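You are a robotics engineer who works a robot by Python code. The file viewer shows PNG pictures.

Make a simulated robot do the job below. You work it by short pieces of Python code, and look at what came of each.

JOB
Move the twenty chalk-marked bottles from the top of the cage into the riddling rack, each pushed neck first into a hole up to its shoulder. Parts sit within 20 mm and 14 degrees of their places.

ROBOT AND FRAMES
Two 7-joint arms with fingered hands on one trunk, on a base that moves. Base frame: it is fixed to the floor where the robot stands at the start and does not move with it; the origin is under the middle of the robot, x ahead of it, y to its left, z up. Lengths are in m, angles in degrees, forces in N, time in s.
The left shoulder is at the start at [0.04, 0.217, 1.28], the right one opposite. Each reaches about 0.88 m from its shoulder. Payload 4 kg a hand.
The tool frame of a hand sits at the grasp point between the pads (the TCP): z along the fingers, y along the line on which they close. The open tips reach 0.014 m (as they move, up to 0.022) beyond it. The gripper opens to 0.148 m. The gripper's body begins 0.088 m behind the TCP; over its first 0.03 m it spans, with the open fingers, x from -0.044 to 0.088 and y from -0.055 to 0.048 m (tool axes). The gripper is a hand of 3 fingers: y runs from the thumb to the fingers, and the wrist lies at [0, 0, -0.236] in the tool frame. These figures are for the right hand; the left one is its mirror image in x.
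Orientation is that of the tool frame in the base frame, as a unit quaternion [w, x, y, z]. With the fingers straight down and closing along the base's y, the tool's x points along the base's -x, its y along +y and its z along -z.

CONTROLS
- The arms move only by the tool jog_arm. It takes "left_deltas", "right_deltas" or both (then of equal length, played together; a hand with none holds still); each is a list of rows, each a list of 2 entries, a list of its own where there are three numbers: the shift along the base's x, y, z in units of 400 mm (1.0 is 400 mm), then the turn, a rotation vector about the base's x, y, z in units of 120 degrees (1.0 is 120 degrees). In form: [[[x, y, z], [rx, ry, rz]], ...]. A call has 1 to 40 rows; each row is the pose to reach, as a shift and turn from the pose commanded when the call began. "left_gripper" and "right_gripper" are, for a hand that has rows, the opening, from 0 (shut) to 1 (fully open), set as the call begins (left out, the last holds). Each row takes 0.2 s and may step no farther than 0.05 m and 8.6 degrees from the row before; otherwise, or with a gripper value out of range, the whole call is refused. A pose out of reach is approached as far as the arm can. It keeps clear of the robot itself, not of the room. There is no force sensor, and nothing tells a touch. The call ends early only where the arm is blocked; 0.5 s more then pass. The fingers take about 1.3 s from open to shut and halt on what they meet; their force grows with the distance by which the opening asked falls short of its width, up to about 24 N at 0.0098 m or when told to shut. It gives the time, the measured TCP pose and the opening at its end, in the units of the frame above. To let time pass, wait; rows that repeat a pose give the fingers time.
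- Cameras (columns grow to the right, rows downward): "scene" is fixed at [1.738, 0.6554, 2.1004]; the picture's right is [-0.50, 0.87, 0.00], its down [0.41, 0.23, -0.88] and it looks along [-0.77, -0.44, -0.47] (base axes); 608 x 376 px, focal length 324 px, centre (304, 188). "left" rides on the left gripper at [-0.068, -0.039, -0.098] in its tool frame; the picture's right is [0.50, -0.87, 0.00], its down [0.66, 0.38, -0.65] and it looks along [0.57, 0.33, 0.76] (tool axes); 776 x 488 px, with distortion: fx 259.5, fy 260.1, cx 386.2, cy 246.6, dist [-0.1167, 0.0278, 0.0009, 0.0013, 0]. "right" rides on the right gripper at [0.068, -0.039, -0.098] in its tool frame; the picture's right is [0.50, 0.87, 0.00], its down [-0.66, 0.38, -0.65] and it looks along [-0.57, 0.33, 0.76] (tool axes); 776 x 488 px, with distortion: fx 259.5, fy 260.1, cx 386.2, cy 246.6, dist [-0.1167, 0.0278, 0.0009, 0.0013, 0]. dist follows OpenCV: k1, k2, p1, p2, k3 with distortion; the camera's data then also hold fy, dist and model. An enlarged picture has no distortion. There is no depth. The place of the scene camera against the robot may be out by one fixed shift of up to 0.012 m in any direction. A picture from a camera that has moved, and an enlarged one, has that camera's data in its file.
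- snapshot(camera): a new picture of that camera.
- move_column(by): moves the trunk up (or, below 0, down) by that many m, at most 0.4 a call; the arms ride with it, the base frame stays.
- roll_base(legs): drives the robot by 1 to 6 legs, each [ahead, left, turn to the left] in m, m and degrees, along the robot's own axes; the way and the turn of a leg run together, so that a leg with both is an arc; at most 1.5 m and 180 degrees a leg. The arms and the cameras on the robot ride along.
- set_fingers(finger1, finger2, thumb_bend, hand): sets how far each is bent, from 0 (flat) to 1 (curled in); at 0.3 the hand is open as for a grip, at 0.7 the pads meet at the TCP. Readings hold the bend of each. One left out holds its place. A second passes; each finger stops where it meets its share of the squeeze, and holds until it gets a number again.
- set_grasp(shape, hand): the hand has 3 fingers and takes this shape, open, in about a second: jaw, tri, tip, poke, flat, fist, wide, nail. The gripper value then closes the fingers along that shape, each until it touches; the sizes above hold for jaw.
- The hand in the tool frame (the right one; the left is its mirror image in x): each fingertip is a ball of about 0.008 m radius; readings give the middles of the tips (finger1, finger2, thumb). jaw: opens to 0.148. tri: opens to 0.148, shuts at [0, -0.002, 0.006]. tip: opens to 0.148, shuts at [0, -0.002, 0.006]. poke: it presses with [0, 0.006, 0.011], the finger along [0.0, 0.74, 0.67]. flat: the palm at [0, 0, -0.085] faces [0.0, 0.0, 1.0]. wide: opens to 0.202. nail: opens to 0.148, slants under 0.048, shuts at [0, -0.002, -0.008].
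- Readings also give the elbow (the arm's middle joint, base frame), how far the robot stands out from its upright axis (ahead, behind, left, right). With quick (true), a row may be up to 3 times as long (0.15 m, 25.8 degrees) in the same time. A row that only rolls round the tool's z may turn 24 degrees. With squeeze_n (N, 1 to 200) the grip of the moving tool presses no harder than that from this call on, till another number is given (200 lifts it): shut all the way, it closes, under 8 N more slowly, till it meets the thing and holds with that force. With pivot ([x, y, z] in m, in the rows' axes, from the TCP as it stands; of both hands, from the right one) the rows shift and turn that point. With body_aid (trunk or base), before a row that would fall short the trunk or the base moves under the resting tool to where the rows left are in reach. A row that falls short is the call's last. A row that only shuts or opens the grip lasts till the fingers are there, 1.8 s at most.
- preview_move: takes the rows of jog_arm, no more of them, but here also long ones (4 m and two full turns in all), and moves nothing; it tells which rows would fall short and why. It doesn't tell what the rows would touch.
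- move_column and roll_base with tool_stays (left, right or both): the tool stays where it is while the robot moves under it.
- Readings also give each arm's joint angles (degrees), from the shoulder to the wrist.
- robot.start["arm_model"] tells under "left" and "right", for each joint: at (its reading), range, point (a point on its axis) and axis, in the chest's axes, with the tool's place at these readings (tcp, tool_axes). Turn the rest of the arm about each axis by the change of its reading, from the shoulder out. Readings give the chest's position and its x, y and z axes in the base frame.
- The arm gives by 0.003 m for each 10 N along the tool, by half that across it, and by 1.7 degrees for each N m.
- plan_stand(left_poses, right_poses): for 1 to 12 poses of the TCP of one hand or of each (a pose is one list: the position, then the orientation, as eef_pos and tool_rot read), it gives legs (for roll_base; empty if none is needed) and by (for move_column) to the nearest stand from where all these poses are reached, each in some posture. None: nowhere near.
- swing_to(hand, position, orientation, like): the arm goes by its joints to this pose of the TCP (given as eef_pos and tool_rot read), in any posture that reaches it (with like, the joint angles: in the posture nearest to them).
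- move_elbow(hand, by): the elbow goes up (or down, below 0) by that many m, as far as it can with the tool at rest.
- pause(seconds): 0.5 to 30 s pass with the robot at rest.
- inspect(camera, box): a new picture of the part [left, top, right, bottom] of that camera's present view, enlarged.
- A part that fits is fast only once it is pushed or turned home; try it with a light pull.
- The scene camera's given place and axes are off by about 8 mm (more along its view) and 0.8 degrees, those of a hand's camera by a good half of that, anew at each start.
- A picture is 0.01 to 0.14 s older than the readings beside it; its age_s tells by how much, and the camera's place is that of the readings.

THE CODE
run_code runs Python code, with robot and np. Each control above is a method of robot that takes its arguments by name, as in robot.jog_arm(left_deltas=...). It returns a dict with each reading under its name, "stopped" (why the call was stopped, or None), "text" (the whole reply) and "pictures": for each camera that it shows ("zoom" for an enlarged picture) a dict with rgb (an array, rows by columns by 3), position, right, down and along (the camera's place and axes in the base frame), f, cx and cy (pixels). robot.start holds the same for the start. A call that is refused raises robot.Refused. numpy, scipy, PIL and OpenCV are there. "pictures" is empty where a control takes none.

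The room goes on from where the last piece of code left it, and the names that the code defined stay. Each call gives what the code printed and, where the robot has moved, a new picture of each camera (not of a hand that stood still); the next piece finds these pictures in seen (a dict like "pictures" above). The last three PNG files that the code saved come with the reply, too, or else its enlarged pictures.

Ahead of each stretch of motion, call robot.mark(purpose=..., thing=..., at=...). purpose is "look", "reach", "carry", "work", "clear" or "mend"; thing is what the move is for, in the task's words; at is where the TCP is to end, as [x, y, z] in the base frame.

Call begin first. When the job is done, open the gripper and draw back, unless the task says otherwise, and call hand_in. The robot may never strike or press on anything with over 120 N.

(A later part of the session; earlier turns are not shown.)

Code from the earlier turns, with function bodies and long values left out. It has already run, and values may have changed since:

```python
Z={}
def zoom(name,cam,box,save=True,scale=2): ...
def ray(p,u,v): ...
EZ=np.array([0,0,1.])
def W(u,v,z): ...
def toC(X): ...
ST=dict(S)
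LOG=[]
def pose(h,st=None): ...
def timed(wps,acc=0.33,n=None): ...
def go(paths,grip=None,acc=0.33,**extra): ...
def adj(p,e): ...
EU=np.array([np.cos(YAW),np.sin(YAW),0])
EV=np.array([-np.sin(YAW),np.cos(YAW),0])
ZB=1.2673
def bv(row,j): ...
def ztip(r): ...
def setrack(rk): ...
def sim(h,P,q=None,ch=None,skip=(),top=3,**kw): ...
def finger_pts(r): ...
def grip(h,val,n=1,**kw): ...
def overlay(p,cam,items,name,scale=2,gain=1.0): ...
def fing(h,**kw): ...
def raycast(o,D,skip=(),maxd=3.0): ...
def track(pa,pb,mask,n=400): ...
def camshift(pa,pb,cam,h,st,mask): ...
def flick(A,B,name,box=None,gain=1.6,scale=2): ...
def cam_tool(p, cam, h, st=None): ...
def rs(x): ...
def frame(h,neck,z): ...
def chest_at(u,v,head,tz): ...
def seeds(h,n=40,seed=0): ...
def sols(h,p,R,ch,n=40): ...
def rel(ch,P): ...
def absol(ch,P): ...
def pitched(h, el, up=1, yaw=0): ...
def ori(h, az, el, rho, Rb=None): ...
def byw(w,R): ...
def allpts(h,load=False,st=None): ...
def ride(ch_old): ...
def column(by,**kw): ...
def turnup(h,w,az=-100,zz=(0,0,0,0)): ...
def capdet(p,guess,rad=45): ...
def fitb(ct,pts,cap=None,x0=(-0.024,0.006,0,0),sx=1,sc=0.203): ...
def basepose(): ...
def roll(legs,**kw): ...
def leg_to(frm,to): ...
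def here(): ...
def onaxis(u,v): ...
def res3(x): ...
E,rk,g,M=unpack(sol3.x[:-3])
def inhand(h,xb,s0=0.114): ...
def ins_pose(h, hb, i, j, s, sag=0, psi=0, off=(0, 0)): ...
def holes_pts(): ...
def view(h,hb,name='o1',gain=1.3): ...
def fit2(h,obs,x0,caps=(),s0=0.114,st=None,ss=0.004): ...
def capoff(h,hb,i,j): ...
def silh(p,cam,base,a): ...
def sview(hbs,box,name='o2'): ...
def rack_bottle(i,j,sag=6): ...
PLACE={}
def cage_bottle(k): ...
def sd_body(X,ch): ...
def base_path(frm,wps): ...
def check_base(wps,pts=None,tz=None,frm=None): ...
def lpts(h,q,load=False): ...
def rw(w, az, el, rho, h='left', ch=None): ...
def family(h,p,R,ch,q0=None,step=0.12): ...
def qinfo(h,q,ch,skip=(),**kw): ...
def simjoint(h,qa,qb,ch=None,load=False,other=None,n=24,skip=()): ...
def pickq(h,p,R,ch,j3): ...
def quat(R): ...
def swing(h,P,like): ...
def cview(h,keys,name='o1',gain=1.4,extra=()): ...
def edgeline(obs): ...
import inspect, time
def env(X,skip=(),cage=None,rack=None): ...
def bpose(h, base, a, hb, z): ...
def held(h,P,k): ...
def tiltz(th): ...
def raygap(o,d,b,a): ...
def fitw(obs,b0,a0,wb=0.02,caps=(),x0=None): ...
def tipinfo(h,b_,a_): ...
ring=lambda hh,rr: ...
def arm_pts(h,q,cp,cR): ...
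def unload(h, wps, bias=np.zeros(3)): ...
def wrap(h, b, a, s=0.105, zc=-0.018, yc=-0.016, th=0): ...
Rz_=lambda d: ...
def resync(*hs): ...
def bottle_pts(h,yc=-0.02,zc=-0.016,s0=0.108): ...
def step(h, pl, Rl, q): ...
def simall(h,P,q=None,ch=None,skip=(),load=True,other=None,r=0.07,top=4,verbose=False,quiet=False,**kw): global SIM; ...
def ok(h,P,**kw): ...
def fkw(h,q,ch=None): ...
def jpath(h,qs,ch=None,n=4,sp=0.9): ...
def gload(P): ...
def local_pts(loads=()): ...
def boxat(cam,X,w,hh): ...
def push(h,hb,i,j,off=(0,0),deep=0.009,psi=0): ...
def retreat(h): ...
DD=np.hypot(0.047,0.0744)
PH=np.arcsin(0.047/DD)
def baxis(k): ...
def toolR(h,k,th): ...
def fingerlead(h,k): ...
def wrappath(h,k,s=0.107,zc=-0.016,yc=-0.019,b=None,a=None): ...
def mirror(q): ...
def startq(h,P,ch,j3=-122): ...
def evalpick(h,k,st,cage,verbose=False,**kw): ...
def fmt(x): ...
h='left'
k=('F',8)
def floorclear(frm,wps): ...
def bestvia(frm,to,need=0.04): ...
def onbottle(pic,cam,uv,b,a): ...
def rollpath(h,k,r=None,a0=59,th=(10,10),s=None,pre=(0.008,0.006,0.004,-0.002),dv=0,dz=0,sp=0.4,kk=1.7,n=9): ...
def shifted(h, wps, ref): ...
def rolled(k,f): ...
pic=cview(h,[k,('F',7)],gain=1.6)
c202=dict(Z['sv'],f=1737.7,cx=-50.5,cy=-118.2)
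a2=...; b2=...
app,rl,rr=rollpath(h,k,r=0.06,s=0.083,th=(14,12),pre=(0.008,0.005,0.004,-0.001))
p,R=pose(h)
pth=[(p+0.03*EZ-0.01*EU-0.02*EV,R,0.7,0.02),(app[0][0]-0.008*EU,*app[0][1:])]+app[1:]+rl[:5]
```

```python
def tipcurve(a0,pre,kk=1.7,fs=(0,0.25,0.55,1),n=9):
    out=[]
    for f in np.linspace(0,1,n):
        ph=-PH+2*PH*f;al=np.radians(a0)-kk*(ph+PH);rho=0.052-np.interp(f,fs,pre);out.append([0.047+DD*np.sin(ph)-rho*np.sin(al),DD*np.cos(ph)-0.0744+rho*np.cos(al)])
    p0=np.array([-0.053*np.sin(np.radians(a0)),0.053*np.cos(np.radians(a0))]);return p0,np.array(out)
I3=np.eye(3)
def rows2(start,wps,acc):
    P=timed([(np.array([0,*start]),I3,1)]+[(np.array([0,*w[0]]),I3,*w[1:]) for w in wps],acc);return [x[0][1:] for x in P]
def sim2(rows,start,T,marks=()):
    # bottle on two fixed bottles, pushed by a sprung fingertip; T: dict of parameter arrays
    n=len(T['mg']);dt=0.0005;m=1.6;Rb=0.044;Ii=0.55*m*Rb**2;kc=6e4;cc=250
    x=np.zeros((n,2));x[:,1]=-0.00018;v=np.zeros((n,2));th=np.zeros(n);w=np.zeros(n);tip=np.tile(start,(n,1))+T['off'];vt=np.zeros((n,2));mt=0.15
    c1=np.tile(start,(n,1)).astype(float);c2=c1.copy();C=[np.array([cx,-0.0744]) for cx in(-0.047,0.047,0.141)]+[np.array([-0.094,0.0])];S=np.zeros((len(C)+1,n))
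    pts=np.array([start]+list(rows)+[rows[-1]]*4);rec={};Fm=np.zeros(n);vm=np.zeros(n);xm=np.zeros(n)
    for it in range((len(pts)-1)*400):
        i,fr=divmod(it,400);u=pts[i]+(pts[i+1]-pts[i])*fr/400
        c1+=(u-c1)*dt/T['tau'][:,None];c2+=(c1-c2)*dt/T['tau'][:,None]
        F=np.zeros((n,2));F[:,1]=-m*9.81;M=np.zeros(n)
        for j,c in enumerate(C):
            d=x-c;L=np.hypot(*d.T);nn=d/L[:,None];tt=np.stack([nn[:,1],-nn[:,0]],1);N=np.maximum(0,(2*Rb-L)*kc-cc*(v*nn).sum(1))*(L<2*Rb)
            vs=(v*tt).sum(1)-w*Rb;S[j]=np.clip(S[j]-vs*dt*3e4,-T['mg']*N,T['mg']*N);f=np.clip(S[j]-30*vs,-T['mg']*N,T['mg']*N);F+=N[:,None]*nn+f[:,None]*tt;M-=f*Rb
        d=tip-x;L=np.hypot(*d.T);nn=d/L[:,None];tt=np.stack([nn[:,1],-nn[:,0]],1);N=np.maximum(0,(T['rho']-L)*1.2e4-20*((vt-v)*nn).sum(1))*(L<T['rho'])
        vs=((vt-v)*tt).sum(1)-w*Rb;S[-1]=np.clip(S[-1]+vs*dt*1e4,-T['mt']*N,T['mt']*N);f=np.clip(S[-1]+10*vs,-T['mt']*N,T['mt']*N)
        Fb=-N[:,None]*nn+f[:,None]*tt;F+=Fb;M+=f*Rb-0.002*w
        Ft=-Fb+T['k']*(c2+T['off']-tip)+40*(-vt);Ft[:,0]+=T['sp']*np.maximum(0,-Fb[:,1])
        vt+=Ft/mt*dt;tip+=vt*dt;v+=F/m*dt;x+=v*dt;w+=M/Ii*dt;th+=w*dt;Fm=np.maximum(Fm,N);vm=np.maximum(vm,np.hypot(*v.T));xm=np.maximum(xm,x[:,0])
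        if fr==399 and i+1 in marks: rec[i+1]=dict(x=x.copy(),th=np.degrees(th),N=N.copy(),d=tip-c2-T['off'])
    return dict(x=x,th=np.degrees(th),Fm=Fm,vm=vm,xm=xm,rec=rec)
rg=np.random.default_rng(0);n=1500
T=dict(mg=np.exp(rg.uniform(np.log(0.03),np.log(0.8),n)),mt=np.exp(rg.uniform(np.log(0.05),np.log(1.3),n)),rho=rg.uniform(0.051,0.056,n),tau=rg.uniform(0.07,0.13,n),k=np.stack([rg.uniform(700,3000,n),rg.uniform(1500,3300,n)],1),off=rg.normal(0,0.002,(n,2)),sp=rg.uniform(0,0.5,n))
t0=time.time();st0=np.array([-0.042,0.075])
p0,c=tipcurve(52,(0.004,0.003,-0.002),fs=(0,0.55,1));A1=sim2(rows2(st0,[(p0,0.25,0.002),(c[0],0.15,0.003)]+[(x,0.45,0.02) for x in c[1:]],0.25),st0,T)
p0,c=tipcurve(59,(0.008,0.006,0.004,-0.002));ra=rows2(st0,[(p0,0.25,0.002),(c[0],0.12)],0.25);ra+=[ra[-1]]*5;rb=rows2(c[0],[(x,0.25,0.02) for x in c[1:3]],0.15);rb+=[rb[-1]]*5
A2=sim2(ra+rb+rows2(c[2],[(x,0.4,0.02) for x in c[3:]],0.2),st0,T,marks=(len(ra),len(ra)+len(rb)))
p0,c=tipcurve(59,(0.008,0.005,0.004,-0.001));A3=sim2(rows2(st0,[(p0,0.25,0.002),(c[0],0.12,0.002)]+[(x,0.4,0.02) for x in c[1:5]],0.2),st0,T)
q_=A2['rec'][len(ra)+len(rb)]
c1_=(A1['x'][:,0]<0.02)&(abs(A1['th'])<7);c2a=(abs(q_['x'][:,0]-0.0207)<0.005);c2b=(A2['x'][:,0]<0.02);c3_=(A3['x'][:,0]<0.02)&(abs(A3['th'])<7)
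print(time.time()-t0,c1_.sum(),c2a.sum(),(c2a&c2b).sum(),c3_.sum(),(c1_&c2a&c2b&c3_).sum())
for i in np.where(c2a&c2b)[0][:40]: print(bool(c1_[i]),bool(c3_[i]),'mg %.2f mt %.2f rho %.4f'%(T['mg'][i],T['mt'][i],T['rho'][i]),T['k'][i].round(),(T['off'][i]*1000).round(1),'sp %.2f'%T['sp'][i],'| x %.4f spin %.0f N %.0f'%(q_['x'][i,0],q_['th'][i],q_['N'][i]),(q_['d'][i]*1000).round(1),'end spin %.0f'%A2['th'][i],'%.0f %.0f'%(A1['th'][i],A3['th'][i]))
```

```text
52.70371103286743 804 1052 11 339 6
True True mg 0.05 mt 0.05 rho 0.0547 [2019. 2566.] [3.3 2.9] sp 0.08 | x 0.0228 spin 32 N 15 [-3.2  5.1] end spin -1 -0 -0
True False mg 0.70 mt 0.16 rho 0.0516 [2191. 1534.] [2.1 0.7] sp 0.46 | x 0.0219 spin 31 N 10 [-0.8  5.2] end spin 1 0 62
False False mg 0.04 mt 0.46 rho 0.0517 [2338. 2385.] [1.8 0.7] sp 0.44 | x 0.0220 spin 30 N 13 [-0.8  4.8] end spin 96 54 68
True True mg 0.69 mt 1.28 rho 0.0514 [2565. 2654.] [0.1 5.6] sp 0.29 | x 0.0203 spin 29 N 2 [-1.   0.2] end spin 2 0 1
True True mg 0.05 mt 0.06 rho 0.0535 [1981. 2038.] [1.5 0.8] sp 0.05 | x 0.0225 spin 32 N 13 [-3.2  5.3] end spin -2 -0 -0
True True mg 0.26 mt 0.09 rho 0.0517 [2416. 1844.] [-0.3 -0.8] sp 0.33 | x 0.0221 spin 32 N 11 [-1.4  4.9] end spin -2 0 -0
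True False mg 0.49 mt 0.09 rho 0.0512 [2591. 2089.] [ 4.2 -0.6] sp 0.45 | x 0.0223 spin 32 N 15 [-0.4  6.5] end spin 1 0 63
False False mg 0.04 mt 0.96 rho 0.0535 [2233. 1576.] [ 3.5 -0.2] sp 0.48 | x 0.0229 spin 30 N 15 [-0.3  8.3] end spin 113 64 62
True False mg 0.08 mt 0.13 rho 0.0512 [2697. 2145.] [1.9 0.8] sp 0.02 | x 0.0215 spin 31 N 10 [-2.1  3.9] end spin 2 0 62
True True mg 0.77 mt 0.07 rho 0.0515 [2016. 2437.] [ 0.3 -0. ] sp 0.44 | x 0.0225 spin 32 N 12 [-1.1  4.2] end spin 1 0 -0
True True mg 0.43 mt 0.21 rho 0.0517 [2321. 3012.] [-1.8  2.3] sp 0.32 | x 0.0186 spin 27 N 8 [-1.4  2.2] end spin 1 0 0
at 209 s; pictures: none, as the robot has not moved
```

```python
src=inspect.getsource(sim2)
src=src.replace("M-=f*Rb\n","M-=f*Rb;Nr+=N*T['rg']\n").replace("M=np.zeros(n)\n","M=np.zeros(n);Nr=np.zeros(n)\n").replace("M+=f*Rb-0.002*w","M+=f*Rb-0.002*w;Nr+=N*T['rt'];Sr=np.clip(Sr-w*dt*40,-Nr,Nr);M+=np.clip(Sr-0.1*w,-Nr,Nr)").replace("rec={};","rec={};Sr=np.zeros(n);")
exec(src);SIM2SRC=src
n=1500;rg=np.random.default_rng(1)
T=dict(mg=np.exp(rg.uniform(np.log(0.08),np.log(1.0),n)),mt=np.exp(rg.uniform(np.log(0.2),np.log(1.5),n)),rho=rg.uniform(0.051,0.056,n),tau=rg.uniform(0.07,0.13,n),k=np.stack([rg.uniform(700,3000,n),rg.uniform(1500,3300,n)],1),off=rg.normal(0,0.002,(n,2)),sp=rg.uniform(0,0.4,n),rg=np.exp(rg.uniform(np.log(0.0005),np.log(0.02),n)),rt=np.exp(rg.uniform(np.log(0.0005),np.log(0.03),n)))
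def three(T):
    p0,c=tipcurve(52,(0.004,0.003,-0.002),fs=(0,0.55,1));A1=sim2(rows2(st0,[(p0,0.25,0.002),(c[0],0.15,0.003)]+[(x,0.45,0.02) for x in c[1:]],0.25),st0,T)
    p0,c=tipcurve(59,(0.008,0.006,0.004,-0.002));ra=rows2(st0,[(p0,0.25,0.002),(c[0],0.12)],0.25);ra+=[ra[-1]]*3;rb=rows2(c[0],[(x,0.25,0.02) for x in c[1:3]],0.15);rb+=[rb[-1]]*4
    A2=sim2(ra+rb+rows2(c[2],[(x,0.4,0.02) for x in c[3:]],0.2),st0,T,marks=(len(ra),len(ra)+len(rb)))
    p0,c=tipcurve(59,(0.008,0.005,0.004,-0.001));A3=sim2(rows2(st0,[(p0,0.25,0.002),(c[0],0.12,0.002)]+[(x,0.4,0.02) for x in c[1:5]],0.2),st0,T)
    return A1,A2,A3,A2['rec'][len(ra)+len(rb)]
A1,A2,A3,q_=three(T)
c1_=(A1['x'][:,0]<0.02)&(abs(A1['th'])<9);c2a=(abs(q_['x'][:,0]-0.0207)<0.005);c2b=(A2['x'][:,0]<0.02);c3_=(A3['x'][:,0]<0.02)&(abs(A3['th'])<9)
print(c1_.sum(),c2a.sum(),(c2a&c2b).sum(),c3_.sum(),(c1_&c2a&c2b&c3_).sum())
for i in np.where(c2a&c2b&c1_&c3_)[0][:30]: print('mg %.2f mt %.2f rg %.4f rt %.4f rho %.4f'%(T['mg'][i],T['mt'][i],T['rg'][i],T['rt'][i],T['rho'][i]),(T['off'][i]*1000).round(1),'| x %.4f spin %.0f N %.0f'%(q_['x'][i,0],q_['th'][i],q_['N'][i]),(q_['d'][i]*1000).round(1),'end spin %.0f'%A2['th'][i],'%.0f %.0f'%(A1['th'][i],A3['th'][i]))
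```

```text
796 1103 34 328 20
mg 0.12 mt 0.28 rg 0.0047 rt 0.0046 rho 0.0518 [2.9 2. ] | x 0.0167 spin 24 N 11 [-2.3  4.3] end spin 22 -0 0
mg 0.42 mt 0.22 rg 0.0039 rt 0.0006 rho 0.0536 [-0.9  1.8] | x 0.0190 spin 27 N 10 [-1.6  4.9] end spin 1 0 0
mg 0.11 mt 0.24 rg 0.0007 rt 0.0011 rho 0.0549 [-5.5  2.7] | x 0.0172 spin 25 N 8 [-1.6  3.7] end spin 15 0 0
mg 0.46 mt 0.31 rg 0.0047 rt 0.0034 rho 0.0513 [-0.5 -0. ] | x 0.0209 spin 30 N 9 [-2.8  3.5] end spin 1 0 1
mg 0.61 mt 0.24 rg 0.0006 rt 0.0053 rho 0.0540 [-2.5  4.4] | x 0.0173 spin 25 N 8 [-1.7  2.3] end spin 1 0 0
mg 0.52 mt 0.39 rg 0.0069 rt 0.0090 rho 0.0517 [ 1.4 -0.3] | x 0.0193 spin 28 N 11 [-4.8  4.1] end spin 1 0 0
mg 0.12 mt 0.32 rg 0.0011 rt 0.0056 rho 0.0510 [1.2 2.5] | x 0.0192 spin 28 N 8 [-3.1  1.9] end spin 15 0 0
mg 0.61 mt 0.31 rg 0.0005 rt 0.0268 rho 0.0556 [-0.7 -0.3] | x 0.0199 spin 28 N 23 [-4.5  6.3] end spin 1 -0 1
mg 0.29 mt 0.26 rg 0.0093 rt 0.0089 rho 0.0525 [-0.2 -0.4] | x 0.0167 spin 24 N 20 [-2.8  4.9] end spin 11 -0 8
mg 0.09 mt 0.21 rg 0.0028 rt 0.0079 rho 0.0542 [-2.2  0.4] | x 0.0209 spin 30 N 13 [-3.   4.8] end spin 27 -0 0
mg 0.17 mt 0.30 rg 0.0006 rt 0.0034 rho 0.0515 [-3.8  1.6] | x 0.0176 spin 25 N 7 [-1.4  2. ] end spin -3 0 1
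mg 0.51 mt 0.42 rg 0.0054 rt 0.0006 rho 0.0511 [-3.3  0.7] | x 0.0171 spin 25 N 7 [-2.5  2.2] end spin 1 0 0
mg 0.42 mt 0.34 rg 0.0105 rt 0.0017 rho 0.0511 [-1.1  0.3] | x 0.0169 spin 24 N 12 [-2.9  2.9] end spin 0 0 0
mg 0.42 mt 0.61 rg 0.0050 rt 0.0032 rho 0.0523 [0.3 3.2] | x 0.0189 spin 27 N 5 [-4.2  1.9] end spin 1 0 1
mg 0.55 mt 0.32 rg 0.0099 rt 0.0016 rho 0.0525 [-4.6 -0.1] | x 0.0195 spin 28 N 13 [-2.6  2.6] end spin 1 0 -0
mg 0.51 mt 0.47 rg 0.0048 rt 0.0035 rho 0.0536 [-1.3  3.6] | x 0.0201 spin 29 N 6 [-3.   2.3] end spin 1 0 1
mg 0.15 mt 0.88 rg 0.0050 rt 0.0014 rho 0.0529 [-2.   4.4] | x 0.0159 spin 23 N 4 [-4.1  1. ] end spin 19 0 1
mg 0.27 mt 0.25 rg 0.0012 rt 0.0009 rho 0.0515 [-2.4  2.2] | x 0.0188 spin 27 N 7 [-1.2  1.9] end spin 0 0 0
mg 0.64 mt 0.47 rg 0.0030 rt 0.0085 rho 0.0515 [2.1 2.8] | x 0.0205 spin 29 N 7 [-2.4  2.8] end spin 1 0 -5
mg 0.32 mt 0.39 rg 0.0007 rt 0.0017 rho 0.0520 [-3.3  3.1] | x 0.0190 spin 27 N 5 [-1.6  1.1] end spin 1 0 1
at 209 s; pictures: none, as the robot has not moved
```

```python
good=np.where(c2a&c2b&c1_&c3_)[0];hard=np.where(c1_&c3_&~c2a)[0][:40];easy=np.where(~c1_)[0][:40]
idx=np.r_[np.tile(good,4),hard,easy];T2={k_:v[idx].copy() for k_,v in T.items()};T2['off'][20:80]=rg.normal(0,0.0025,(60,2))
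def pushcurve(a0,kk,pre,phend,n=9):
    out=[]
    for ph in np.linspace(-PH,np.radians(phend),n):
        al=np.radians(a0)-kk*(ph+PH);rho=0.052-np.interp(ph,[-PH,0,PH],pre);out.append([0.047+DD*np.sin(ph)-rho*np.sin(al),DD*np.cos(ph)-0.0744+rho*np.cos(al)])
    return np.array([-0.053*np.sin(np.radians(a0)),0.053*np.cos(np.radians(a0))]),np.array(out)
def trial(name,p0,c,T_,sp=0.25):
    A=sim2(rows2(st0,[(p0,0.25,0.002),(c[0],0.1,0.001)]+[(x,sp,0.02) for x in c[1:]],0.15)+[c[-1]]*4,st0,T_);okk=abs(A['x'][:,0]-0.094)<0.012
    print(name,'ok fit %.2f hard %.2f easy %.2f'%(okk[:80].mean(),okk[80:120].mean(),okk[120:].mean()),'F med/max %.0f %.0f'%(np.median(A['Fm']),A['Fm'].max()),'v med/max %.2f %.2f'%(np.median(A['vm']),A['vm'].max()),'xmax %.3f'%A['xm'].max(),'stuck',((A['x'][:,0]>0.02)&~okk).sum());return A
t0=time.time()
for a0,kk,pre,pe in[(60,1.3,(0.007,0.005,0.003),32),(60,1.0,(0.006,0.004,0.002),32),(60,0.7,(0.005,0.003,0.002),32),(60,0.3,(0.005,0.002,0.002),25),(60,0,(0.005,0.002,0.002),20)]:
    A=trial((a0,kk,pre,pe),*pushcurve(a0,kk,pre,pe),T2)
print(time.time()-t0)
```

```text
(60, 1.3, (0.007, 0.005, 0.003), 32) ok fit 0.60 hard 0.00 easy 0.97 F med/max 17 36 v med/max 0.03 0.45 xmax 0.099 stuck 7
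(60, 1.0, (0.006, 0.004, 0.002), 32) ok fit 0.09 hard 0.00 easy 0.07 F med/max 17 35 v med/max 0.03 0.46 xmax 0.099 stuck 72
(60, 0.7, (0.005, 0.003, 0.002), 32) ok fit 0.00 hard 0.00 easy 0.07 F med/max 18 43 v med/max 0.01 0.44 xmax 0.099 stuck 72
(60, 0.3, (0.005, 0.002, 0.002), 25) ok fit 0.03 hard 0.00 easy 0.07 F med/max 33 70 v med/max 0.03 0.53 xmax 0.099 stuck 91
(60, 0, (0.005, 0.002, 0.002), 20) ok fit 0.04 hard 0.03 easy 0.10 F med/max 51 88 v med/max 0.03 0.59 xmax 0.097 stuck 112
40.9385404586792
at 209 s; pictures: none, as the robot has not moved
```

```python
t0=time.time();fs=(0,0.25,0.5,0.75,1)
for a0,pre,kk in[(61,(0.008,0.006,0.004,0.002,-0.002),1.7),(61,(0.008,0.009,0.008,0.004,-0.001),1.7),(61,(0.008,0.011,0.010,0.005,-0.001),1.7),(61,(0.010,0.013,0.012,0.006,-0.001),1.7),(61,(0.008,0.011,0.010,0.005,-0.001),1.55)]:
    A=trial((a0,pre,kk),*tipcurve(a0,pre,kk,fs=fs),T2)
print(time.time()-t0)
```

```text
(61, (0.008, 0.006, 0.004, 0.002, -0.002), 1.7) ok fit 0.71 hard 0.05 easy 1.00 F med/max 17 37 v med/max 0.09 0.45 xmax 0.101 stuck 3
(61, (0.008, 0.009, 0.008, 0.004, -0.001), 1.7) ok fit 0.93 hard 0.30 easy 1.00 F med/max 20 39 v med/max 0.11 0.45 xmax 0.099 stuck 4
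(61, (0.008, 0.011, 0.01, 0.005, -0.001), 1.7) ok fit 0.94 hard 0.42 easy 1.00 F med/max 22 42 v med/max 0.11 0.45 xmax 0.099 stuck 2
(61, (0.01, 0.013, 0.012, 0.006, -0.001), 1.7) ok fit 0.94 hard 0.60 easy 1.00 F med/max 26 46 v med/max 0.12 0.45 xmax 0.101 stuck 3
(61, (0.008, 0.011, 0.01, 0.005, -0.001), 1.55) ok fit 0.94 hard 0.47 easy 1.00 F med/max 23 42 v med/max 0.18 0.45 xmax 0.101 stuck 2
49.14466619491577
at 209 s; pictures: none, as the robot has not moved
```

```python
def rollpath(h,k,r=None,a0=60,th=(14,12),s=None,pre=(0.008,0.011,0.010,0.005,-0.001),dv=0,dz=0,sp=0.25,kk=1.7,n=9):
    fl=fingerlead(h,k);r=r or (0.061 if fl else 0.078);s=s or (0.086 if fl else 0.104)
    lead=np.array([0,r/2 if fl else -r,0.006]);b,a=cage_bottle(k);G=b+a*s+dv*EV+dz*EZ;out=[]
    def at(ph,al,rho,t):
        R=toolR(h,k,t);return G+EV*(0.047+DD*np.sin(ph)-rho*np.sin(al))+EZ*(DD*np.cos(ph)-0.0744+rho*np.cos(al))-R@lead,R
    A0=np.radians(a0);p0,R0_=at(-PH,A0,0.053,th[0])
    app=[(p0+0.04*EZ+0.002*EV-0.008*EU*(k[0]=='F'),R0_,0.7,0.02),(p0,R0_,0.22,0.002)]
    for f in np.linspace(0,1,n):
        ph=-PH+2*PH*f;out.append((*at(ph,A0-kk*(ph+PH),0.052-np.interp(f,np.linspace(0,1,len(pre)),pre),np.interp(f,[0,1],th)),0.08 if f==0 else sp,0.001 if f==0 else 0.02))
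    return app,out,r
app,rl,rr=rollpath(h,k);p,R=pose(h)
pth=app+rl[:5]
ok(h,timed([(p,R,1)]+pth+rl[5:],acc=0.15),load=False,r=0.061,top=4);print(min(np.degrees(q[3]) for q in SIM['Q']))
resync();r=go({h:pth},acc=0.15);print(ST[h+'_fingertips'],ST[h+'_bend'],ST['chest position']);tipinfo(h,*rolled(k,0.5))
zoom('sv','scene',[330,205,410,275],save=False)
overlay(Z['sv'],'S',[(silh(Z['sv'],'S',*rolled(k,0.5)),(255,0,0))],'o2',gain=1.5)
```

```text
{'deg': [126, 53, -124, 27, -114, 134, -136], 'err': 0.0001, 'margin': (22.2, 3, 25), 'dq': 5, 'n': 28, 'elb': [0.42, 0.43, 1.46], 'clear': [('hand-F8', (-0.012, 12, 0)), ('hand-F7', (0.003, 10, 20)), ('hand-F6', (0.021, 8, 20)), ('hand-railL', (0.032, 27, 5))]}
26.75960827961546
left C [0.6819 0.3199 1.3453] err(tool) mm [ 7.  -3.4 -9.4] deg [-1.41 -0.5   0.1 ] w 0.1142 q [128.1, 48.1, -122.3, 37.4, -109.6, 131.3, -119.6] elb [0.4197 0.4103 1.48  ] t 213.7
[[-0.0532, 0.0427, 0.0048], [0.0563, 0.0442, 0.0044], [0.0003, -0.0622, 0.0057]] [0.38, 0.36, 0.4] [-0.0289, 0.1306, 1.3331]
s 0.04 r 0.0521 dir [0.   0.14 0.99] [-0.01 -0.06 -1.  ]
s 0.149 r 0.0515 dir [0.   0.17 0.99] [-0.01 -0.03 -1.  ]
s 0.093 r 0.1193 dir [-0.  -0.8  0.6] [-0.01 -0.91 -0.42]
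sv {'position': array([1.738 , 0.6554, 2.1004]), 'right': array([-0.4956,  0.8685,  0.    ]), 'down': array([ 0.4051,  0.2311, -0.8846]), 'along': array([-0.7683, -0.4384, -0.4664]), 'f': 1737.7, 'cx': -50.5, 'cy': -91.3, 'age_s': 0.071} (376, 608, 3)
at 214 s; pictures: scene, right, left, o2.png
```

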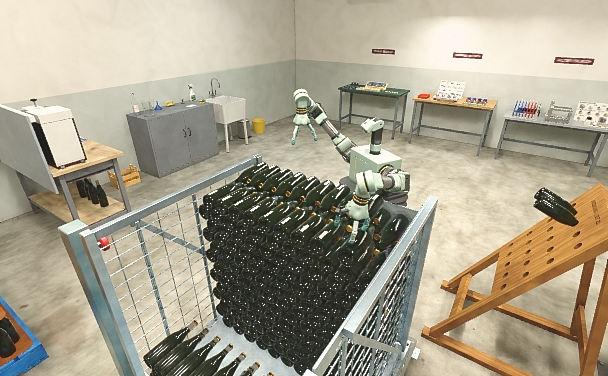

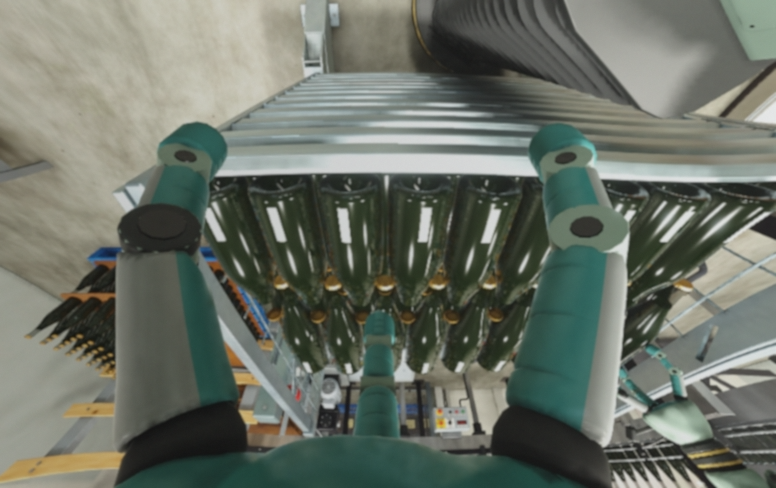

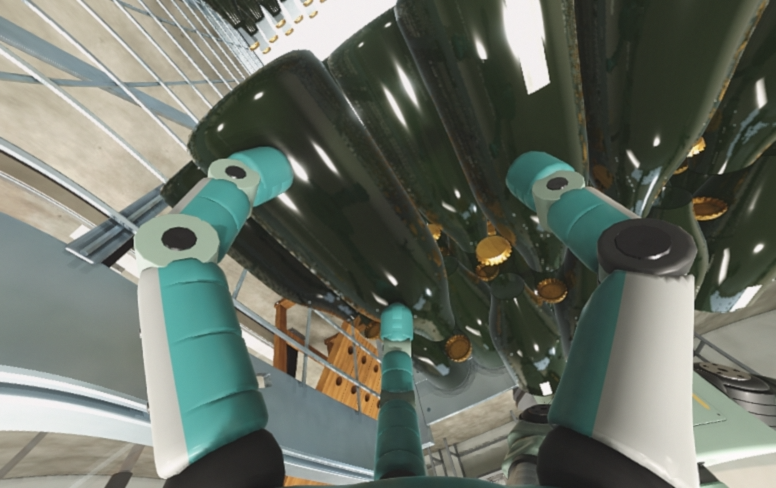

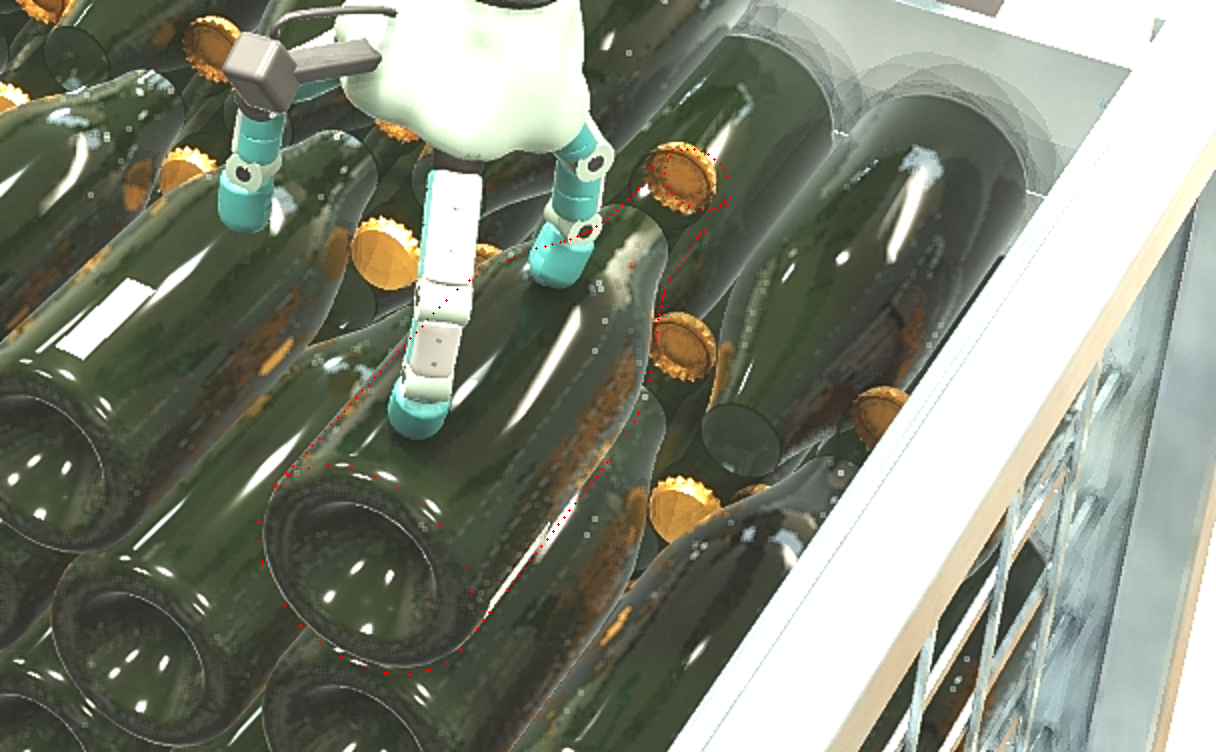

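```python
r=go({h:shifted(h,rl[5:],rl[4])},acc=0.15);print(ST[h+'_fingertips'],ST[h+'_bend']);tipinfo(h,*rolled(k,1))
zoom('sv','scene',[335,205,415,275],save=False)
overlay(Z['sv'],'S',[(silh(Z['sv'],'S',*rolled(k,1)),(255,0,0))],'o2',gain=1.5)
pic=robot.snapshot(camera=h)['pictures'][h];overlay(pic,'L',[(silh(pic,'L',*rolled(k,1)),(255,0,0))],'o1',gain=1.6)
```

```text
left C [0.688  0.4109 1.3124] err(tool) mm [ 1.  -1.2  1.6] deg [ 0.08  0.51 -0.  ] w 0.1086 q [127.4, 53.4, -127.4, 29.3, -110.7, 133.1, -134.7] elb [0.4191 0.4378 1.4617] t 217.6
[[-0.0541, 0.0301, 0.006], [0.053, 0.03, 0.0058], [0.0003, -0.0622, 0.0057]] [0.41, 0.41, 0.4]
s 0.033 r 0.0503 dir [-0.    0.76  0.65] [ 0.01  0.61 -0.79]
s 0.14 r 0.0512 dir [0.   0.75 0.66] [ 0.01  0.6  -0.8 ]
s 0.087 r 0.0737 dir [ 0.   -0.7   0.71] [ 0.01 -0.83 -0.55]
sv {'position': array([1.738 , 0.6554, 2.1004]), 'right': array([-0.4956,  0.8685,  0.    ]), 'down': array([ 0.4051,  0.2311, -0.8846]), 'along': array([-0.7683, -0.4384, -0.4664]), 'f': 1737.7, 'cx': -77.4, 'cy': -91.3, 'age_s': 0.036} (376, 608, 3)
at 218 s; pictures: scene, right, left, o2.png, o1.png
```

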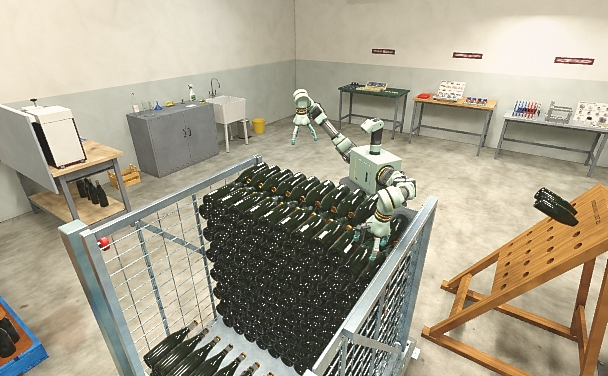

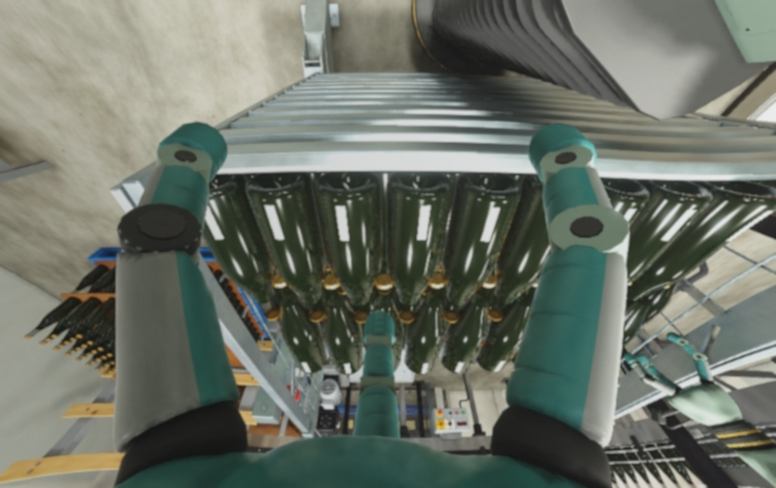

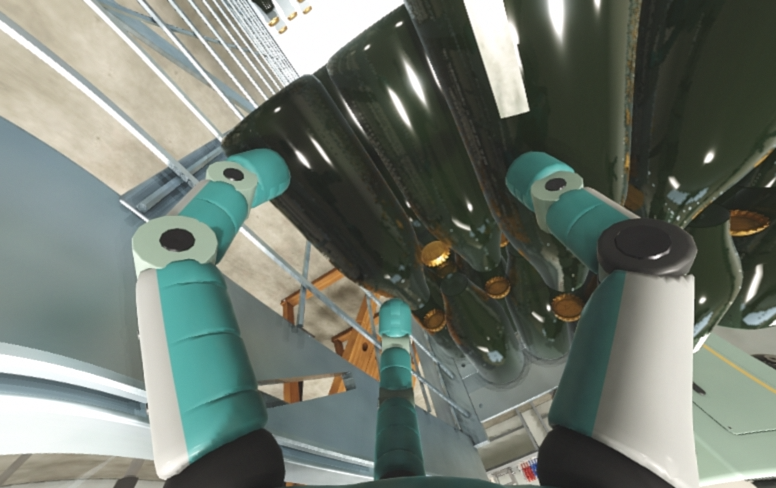

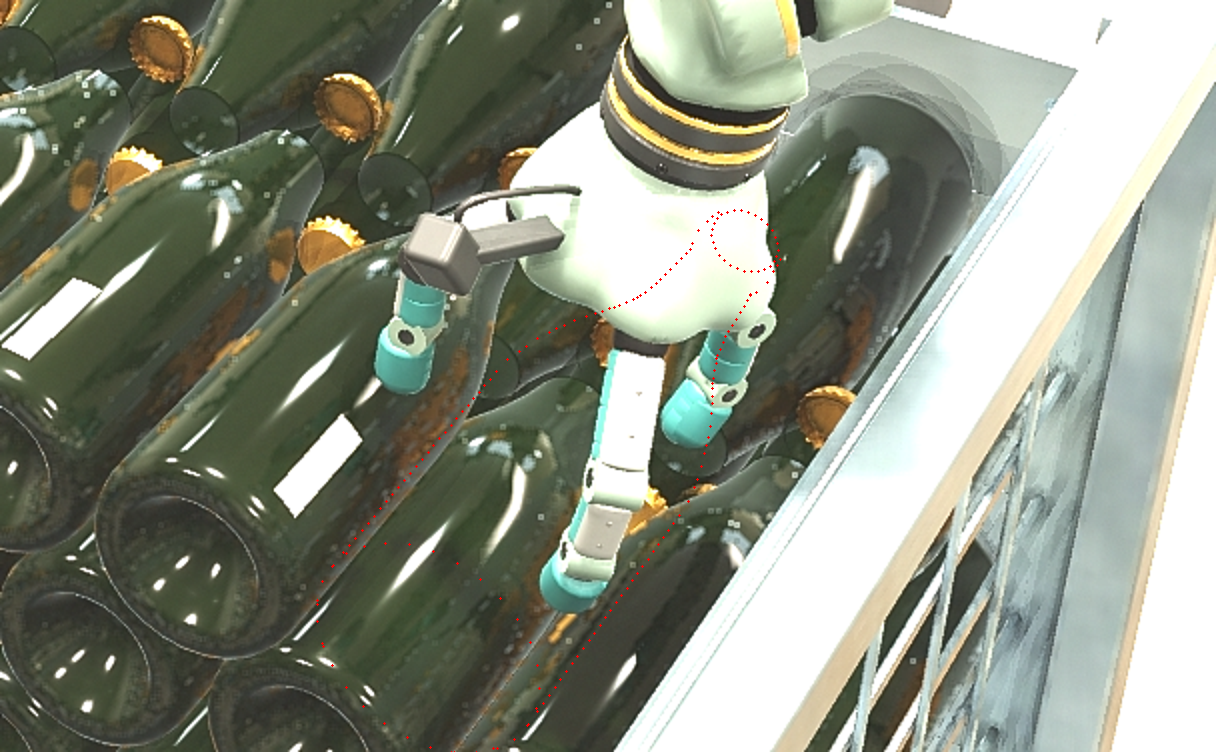

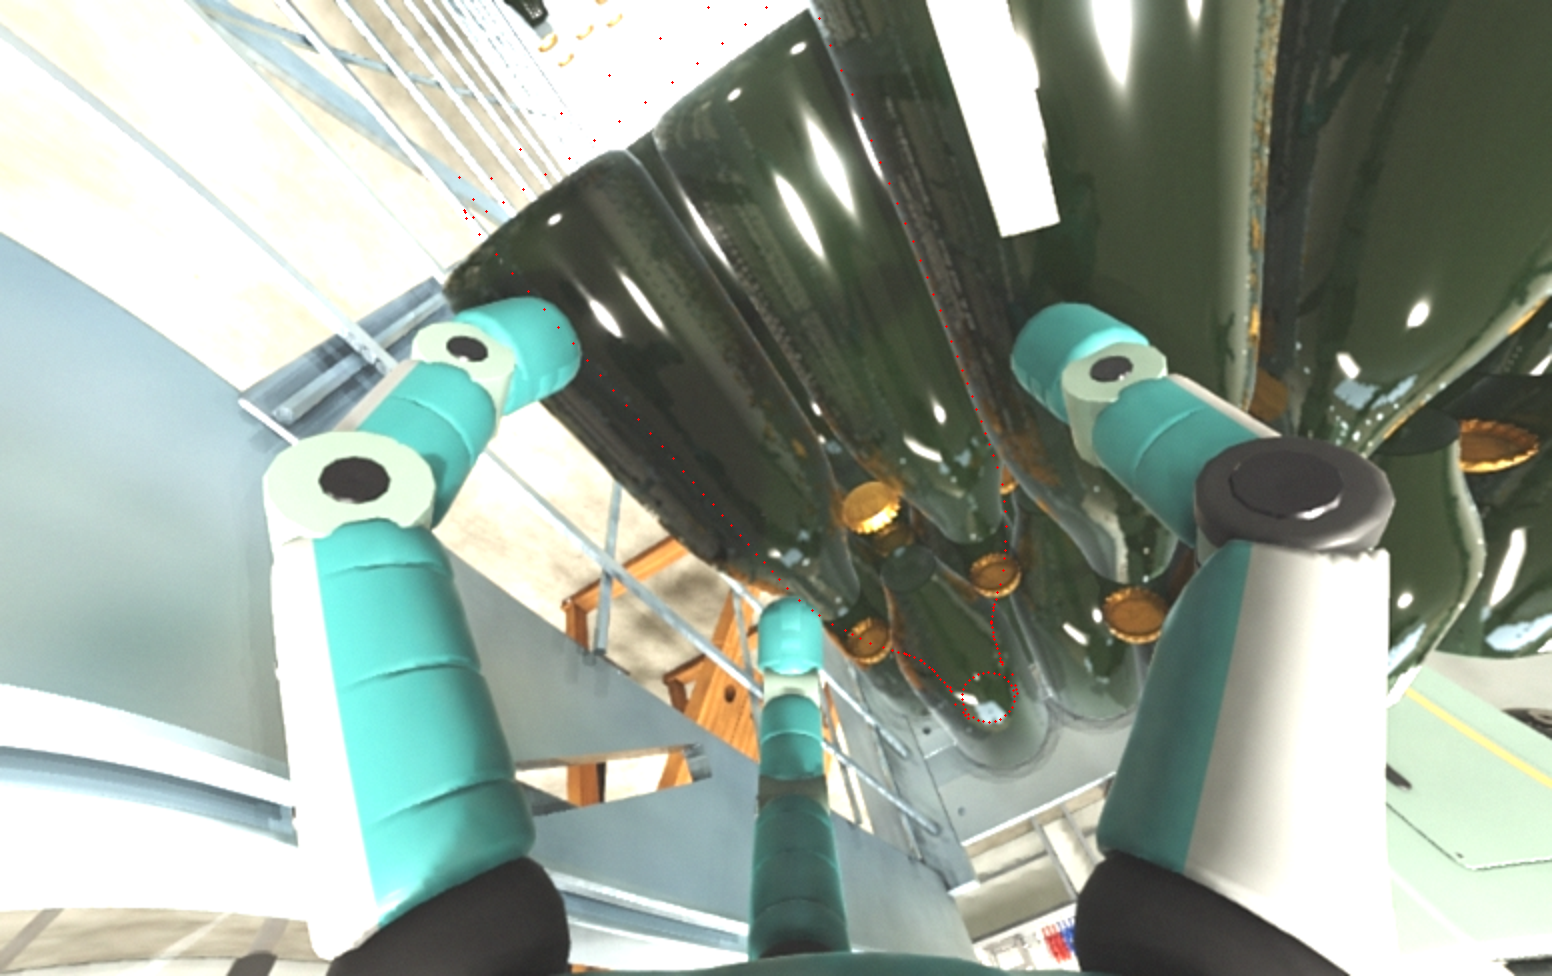

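```python
def onu(pic,cam,uv,u):
    o,d=ray(adj(pic,E[cam]),*uv);o,d=toC(o),toC(d);return o+d*(u-o[0])/d[0]
c214=dict(Z['sv'],f=1737.7,cx=-50.5,cy=-91.3)
b4,a4=fitw([(c214,'S',np.array([(265,520),(305,630),(400,665),(470,635),(580,495),(640,400),(667,250),(330,420)])/2)],*rolled(k,0.5),caps=[(c214,'S',(683/2,178/2))],wb=0.001)
for nm,c,b,a,l,uvs in(('quarter',c202,b2,a2,LOG[-5],[(293,327),(433,172)]),('crest',c214,b4,a4,LOG[-2],[(418,415),(558,264)])):
    p_,R_=pose(h,l);Tt=toC(p_+np.array(l['left_fingertips'])@R_.T);print(nm,l['clock'])
    for t_,uv in zip(Tt[:2],uvs):
        X=onu(c,'S',np.array(uv)/2,t_[0]);cb=toC(b+a*((toC(b)[0]-t_[0])));d=X-cb;d2=t_-cb
        print('  pic',X.round(4),'read',t_.round(4),'alpha pic %.1f r %.4f | read %.1f r %.4f'%(np.degrees(np.arctan2(-d[1],d[2])),np.hypot(d[1],d[2]),np.degrees(np.arctan2(-d2[1],d2[2])),np.hypot(d2[1],d2[2])),'phi %.1f'%np.degrees(np.arctan2(cb[1]-0.3535,cb[2]-ZB+0.0744)))
print('crest mark',[onbottle(c214,'S',np.array(uv)/2,b4,a4) for uv in[(487,605),(580,485)]])
b5,a5=fitw([(Z['sv'],'S',np.array([(96,520),(130,615),(220,658),(290,635),(400,505),(475,400),(505,270),(170,420),(290,295)])/2)],*cage_bottle(k),wb=0.05)
print('now',[onbottle(Z['sv'],'S',np.array(uv)/2,b5,a5) for uv in[(275,492),(294,517),(345,415),(362,438)]])
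```

```text
base [0.775  0.3559 1.2859] s=.11 [0.665  0.353  1.2841] axis [-0.999 -0.027 -0.017] res [-0.7  1.9 -0.4 -0.5  1.1  0.8 -2.9  0.5 -0.   0.2 -0.2 -0.2]
quarter 202.4
  pic [0.7333 0.3029 1.3224] read [0.7333 0.3022 1.3253] alpha pic 31.0 r 0.0504 | read 30.1 r 0.0533 phi -15.9
  pic [0.6182 0.3033 1.327 ] read [0.6182 0.3009 1.3252] alpha pic 24.1 r 0.0550 | read 27.2 r 0.0544 phi -18.3
crest 213.7
  pic [0.7352 0.3546 1.3297] read [0.7352 0.3608 1.3325] alpha pic 0.3 r 0.0444 | read -7.2 r 0.0476 phi 0.8
  pic [0.6257 0.3594 1.3347] read [0.6257 0.3623 1.3316] alpha pic -8.3 r 0.0519 | read -12.2 r 0.0493 phi -1.0
crest mark [(np.float64(0.0121), np.float64(95.9)), (np.float64(0.0996), np.float64(100.3))]
base [0.7705 0.3062 1.2615] s=.11 [0.6605 0.3043 1.2588] axis [-1.    -0.017 -0.024] res [ 0.2  0.9 -0.9 -0.5  0.3  1.1 -1.5 -0.6 -0.6  0.1]
now [(np.float64(0.0149), np.float64(34.5)), (np.float64(0.0146), np.float64(49.5)), (np.float64(0.0728), np.float64(35.3)), (np.float64(0.0725), np.float64(49.4))]
at 218 s; pictures: none, as the robot has not moved
```

```python
n=900;rg=np.random.default_rng(2)
T=dict(mg=np.exp(rg.uniform(np.log(0.1),np.log(0.8),n)),mt=np.exp(rg.uniform(np.log(0.15),np.log(0.9),n)),rho=rg.uniform(0.051,0.054,n),tau=rg.uniform(0.07,0.13,n),k=np.stack([rg.uniform(900,1600,n),rg.uniform(2400,3300,n)],1),off=rg.normal(0,0.0017,(n,2)),sp=rg.uniform(0.3,0.6,n),rg=np.exp(rg.uniform(np.log(0.0005),np.log(0.012),n)),rt=np.exp(rg.uniform(np.log(0.0005),np.log(0.025),n)))
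p0,c=tipcurve(60,(0.008,0.011,0.010,0.005,-0.001),fs=(0,.25,.5,.75,1));ra=rows2(st0,[(p0,0.22,0.002),(c[0],0.08,0.001)]+[(x,0.25,0.02) for x in c[1:5]],0.15);ra+=[ra[-1]]*4
A4=sim2(ra+rows2(c[4],[(x,0.25,0.02) for x in c[5:]],0.15),st0,T,marks=(len(ra),));q_=A4['rec'][len(ra)]
reach=abs(q_['x'][:,0]-0.046)<0.006;fail=A4['x'][:,0]<0.02;print(reach.sum(),fail.sum(),(reach&fail).sum())
for i in np.where(reach&fail)[0][:25]: print('mg %.2f mt %.2f rg %.4f rt %.4f'%(T['mg'][i],T['mt'][i],T['rg'][i],T['rt'][i]),'| x %.4f spin %.0f N %.0f'%(q_['x'][i,0],q_['th'][i],q_['N'][i]),(q_['d'][i]*1000).round(1),'end spin %.0f'%A4['th'][i])
TQ={k_:v.copy() for k_,v in T.items()};TQ['sp']=-rg.uniform(0,0.4,n);TQ['k']=np.stack([rg.uniform(700,1500,n),rg.uniform(2000,3300,n)],1);stq=np.array([-0.047,0.07])
def qcurve(a0=65,lat=(0.012,0.010,0.008),dn=(0.002,0.006,0.006),phend=14,n=7):
    out=[]
    for ph in np.linspace(-PH,np.radians(phend),n):
        al=np.radians(a0)-1.65*(ph+PH);g=[-PH,-PH/2,0];out.append([0.047+DD*np.sin(ph)-0.052*np.sin(al)+np.interp(ph,g,lat),DD*np.cos(ph)-0.0744+0.052*np.cos(al)-np.interp(ph,g,dn)])
    return np.array([-0.052*np.sin(np.radians(a0)),0.052*np.cos(np.radians(a0))]),np.array(out)
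def qtrial(**kw):
    p0,c=qcurve(**kw);A=sim2(rows2(stq,[(p0,0.22,0.002),(c[0],0.1,0.002)]+[(x,0.25,0.02) for x in c[1:]]+[(c[-1]+[0.01,0.02],0.3)],0.15)+[c[-1]+[0.01,0.02]]*2,stq,TQ);okk=abs(A['x'][:,0]-0.094)<0.012
    print(kw,'ok all %.2f, fitted %.2f, where attempt 4 fails %.2f'%(okk.mean(),okk[reach&fail].mean(),okk[fail].mean()),'F med/max %.0f %.0f'%(np.median(A['Fm']),A['Fm'].max()),'v %.2f %.2f'%(np.median(A['vm']),A['vm'].max()),'xmax %.3f'%A['xm'].max(),'stuck',((A['x'][:,0]>0.02)&~okk).sum());return A
_=qtrial();_=qtrial(lat=(0.018,0.016,0.012),dn=(0.002,0.006,0.006))
```

```text
598 206 0
code128:15: RuntimeWarning: Mean of empty slice.
  print(kw,'ok all %.2f, fitted %.2f, where attempt 4 fails %.2f'%(okk.mean(),okk[reach&fail].mean(),okk[fail].mean()),'F med/max %.0f %.0f'%(np.median(A['Fm']),A['Fm'].max()),'v %.2f %.2f'%(np.median(A['vm']),A['vm'].max()),'xmax %.3f'%A['xm'].max(),'stuck',((A['x'][:,0]>0.02)&~okk).sum());return A
numpy/_core/_methods.py:144: RuntimeWarning: invalid value encountered in scalar divide
  ret = ret.dtype.type(ret / rcount)
{} ok all 0.71, fitted nan, where attempt 4 fails 0.12 F med/max 17 29 v 0.34 0.46 xmax 0.102 stuck 3
{'lat': (0.018, 0.016, 0.012), 'dn': (0.002, 0.006, 0.006)} ok all 0.86, fitted nan, where attempt 4 fails 0.44 F med/max 20 33 v 0.35 0.45 xmax 0.102 stuck 3
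at 218 s; pictures: none, as the robot has not moved
```

```python
def sim3(rows,start,T,marks=()):
    n=len(T['mg']);dt=0.0008;NS=250;m=1.6;Rb=0.044;Ii=0.55*m*Rb**2;kc=6e4;cc=250
    x=np.zeros((n,2));x[:,1]=-0.00018;v=np.zeros((n,2));th=np.zeros(n);w=np.zeros(n);tip=np.tile(start,(n,1))+T['off'];vt=np.zeros((n,2));mt=0.15
    c1=np.tile(start,(n,1)).astype(float);c2=c1.copy();C=[np.array([cx,-0.0744]) for cx in(-0.047,0.047,0.141)];S=np.zeros((4,2,n))
    pts=np.array([start]+list(rows)+[rows[-1]]*3);rec={};Fm=np.zeros(n);vm=np.zeros(n);xm=np.zeros(n)
    def fric(j,vs,ws,mu,mr,N,k,c):
        a=mr/mu;S[j,0]+=vs*dt*k;S[j,1]+=ws*a*dt*k;L=np.hypot(S[j,0],S[j,1])+1e-12;S[j]*=np.minimum(1,mu*N/L)
        f,t=S[j,0]+c*vs,S[j,1]+c*ws*a;g=np.minimum(1,mu*N/(np.hypot(f,t)+1e-12));return f*g,t*g*a
    for it in range((len(pts)-1)*NS):
        i,fr=divmod(it,NS);u=pts[i]+(pts[i+1]-pts[i])*fr/NS
        c1+=(u-c1)*dt/T['tau'][:,None];c2+=(c1-c2)*dt/T['tau'][:,None]
        F=np.zeros((n,2));F[:,1]=-m*9.81;M=np.zeros(n)
        for j,c in enumerate(C):
            d=x-c;L=np.hypot(d[:,0],d[:,1]);nn=d/L[:,None];tt=np.stack([nn[:,1],-nn[:,0]],1);N=np.maximum(0,(2*Rb-L)*kc-cc*(v*nn).sum(1))*(L<2*Rb)
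            f,t=fric(j,-((v*tt).sum(1)-w*Rb),-w,T['mg'],T['rg'],N,3e4,30);F+=N[:,None]*nn+f[:,None]*tt;M+=t-f*Rb
        d=tip-x;L=np.hypot(d[:,0],d[:,1]);nn=d/L[:,None];tt=np.stack([nn[:,1],-nn[:,0]],1);N=np.maximum(0,(T['rho']-L)*1.2e4-20*((vt-v)*nn).sum(1))*(L<T['rho'])
        f,t=fric(3,((vt-v)*tt).sum(1)-w*Rb,-w,T['mt'],T['rt'],N,1e4,10)
        Fb=-N[:,None]*nn+f[:,None]*tt;F+=Fb;M+=f*Rb+t
        Ft=-Fb+T['k']*(c2+T['off']-tip)-40*vt;Ft[:,0]+=T['sp']*np.maximum(0,-Fb[:,1])
        vt+=Ft/mt*dt;tip+=vt*dt;v+=F/m*dt;x+=v*dt;w+=M/Ii*dt;th+=w*dt;Fm=np.maximum(Fm,N);vm=np.maximum(vm,np.hypot(v[:,0],v[:,1]));xm=np.maximum(xm,x[:,0])
        if fr==NS-1 and i+1 in marks: rec[i+1]=dict(x=x.copy(),th=np.degrees(th),N=N.copy(),d=tip-c2-T['off'],al=np.degrees(np.arctan2(-d[:,0],d[:,1])))
    return dict(x=x,th=np.degrees(th),Fm=Fm,vm=vm,xm=xm,rec=rec)
n=2000;rg=np.random.default_rng(3);lu=lambda a,b:np.exp(rg.uniform(np.log(a),np.log(b),n))
T=dict(mg=lu(0.1,1.0),mt=lu(0.2,1.5),rho=rg.uniform(0.051,0.054,n),tau=rg.uniform(0.07,0.13,n),k=np.stack([rg.uniform(900,1600,n),rg.uniform(2400,3300,n)],1),off=rg.normal(0,0.0017,(n,2)),sp=rg.uniform(0.2,0.6,n),rg=lu(0.0005,0.012),rt=lu(0.002,0.05))
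def four(T):
    p0,c=tipcurve(60,(0.008,0.011,0.010,0.005,-0.001),fs=(0,.25,.5,.75,1));ra=rows2(st0,[(p0,0.22,0.002),(c[0],0.08,0.001)]+[(x,0.25,0.02) for x in c[1:5]],0.15);ra+=[ra[-1]]*4
    A4=sim3(ra+rows2(c[4],[(x,0.25,0.02) for x in c[5:]],0.15),st0,T,marks=(len(ra),));return A4,A4['rec'][len(ra)]
t0=time.time();A4,q_=four(T)
reach=abs(q_['x'][:,0]-0.046)<0.007;fail=A4['x'][:,0]<0.02;print(reach.sum(),fail.sum(),(reach&fail).sum(),time.time()-t0)
for i in np.where(reach&fail)[0][:25]: print('mg %.2f mt %.2f rg %.4f rt %.4f'%(T['mg'][i],T['mt'][i],T['rg'][i],T['rt'][i]),'| x %.4f spin %.0f N %.0f al %.0f'%(q_['x'][i,0],q_['th'][i],q_['N'][i],q_['al'][i]),(q_['d'][i]*1000).round(1),'end spin %.0f'%A4['th'][i])
```

```text
839 625 13 20.008124113082886
mg 0.94 mt 0.24 rg 0.0034 rt 0.0034 | x 0.0402 spin 55 N 17 al -3 [1.  6.8] end spin 3
mg 0.47 mt 0.27 rg 0.0017 rt 0.0066 | x 0.0400 spin 55 N 18 al -9 [5.9 6.5] end spin 2
mg 0.39 mt 0.24 rg 0.0023 rt 0.0048 | x 0.0412 spin 56 N 18 al -9 [6.2 7.1] end spin 3
mg 0.61 mt 0.22 rg 0.0010 rt 0.0068 | x 0.0414 spin 57 N 23 al -12 [7.2 8. ] end spin 2
mg 0.39 mt 0.24 rg 0.0017 rt 0.0046 | x 0.0390 spin 54 N 19 al -5 [2.3 6.7] end spin 3
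mg 0.36 mt 0.32 rg 0.0019 rt 0.0076 | x 0.0400 spin 55 N 14 al -15 [7.5 4.7] end spin 3
mg 0.82 mt 0.32 rg 0.0082 rt 0.0052 | x 0.0397 spin 53 N 22 al -6 [1.5 8. ] end spin 2
mg 0.74 mt 0.25 rg 0.0029 rt 0.0027 | x 0.0412 spin 57 N 17 al -9 [6.8 7.1] end spin 3
mg 0.84 mt 0.22 rg 0.0021 rt 0.0051 | x 0.0442 spin 61 N 23 al -9 [7.7 8.5] end spin 2
mg 0.49 mt 0.20 rg 0.0017 rt 0.0058 | x 0.0455 spin 62 N 27 al -7 [8.8 9.1] end spin 2
mg 0.20 mt 0.48 rg 0.0015 rt 0.0203 | x 0.0401 spin 50 N 22 al -15 [10.5  7.3] end spin -3
mg 0.25 mt 0.23 rg 0.0010 rt 0.0047 | x 0.0394 spin 54 N 18 al -10 [2.5 5.5] end spin 2
mg 0.43 mt 0.36 rg 0.0048 rt 0.0105 | x 0.0397 spin 52 N 20 al -17 [10.4  7. ] end spin 3
at 218 s; pictures: none, as the robot has not moved
```

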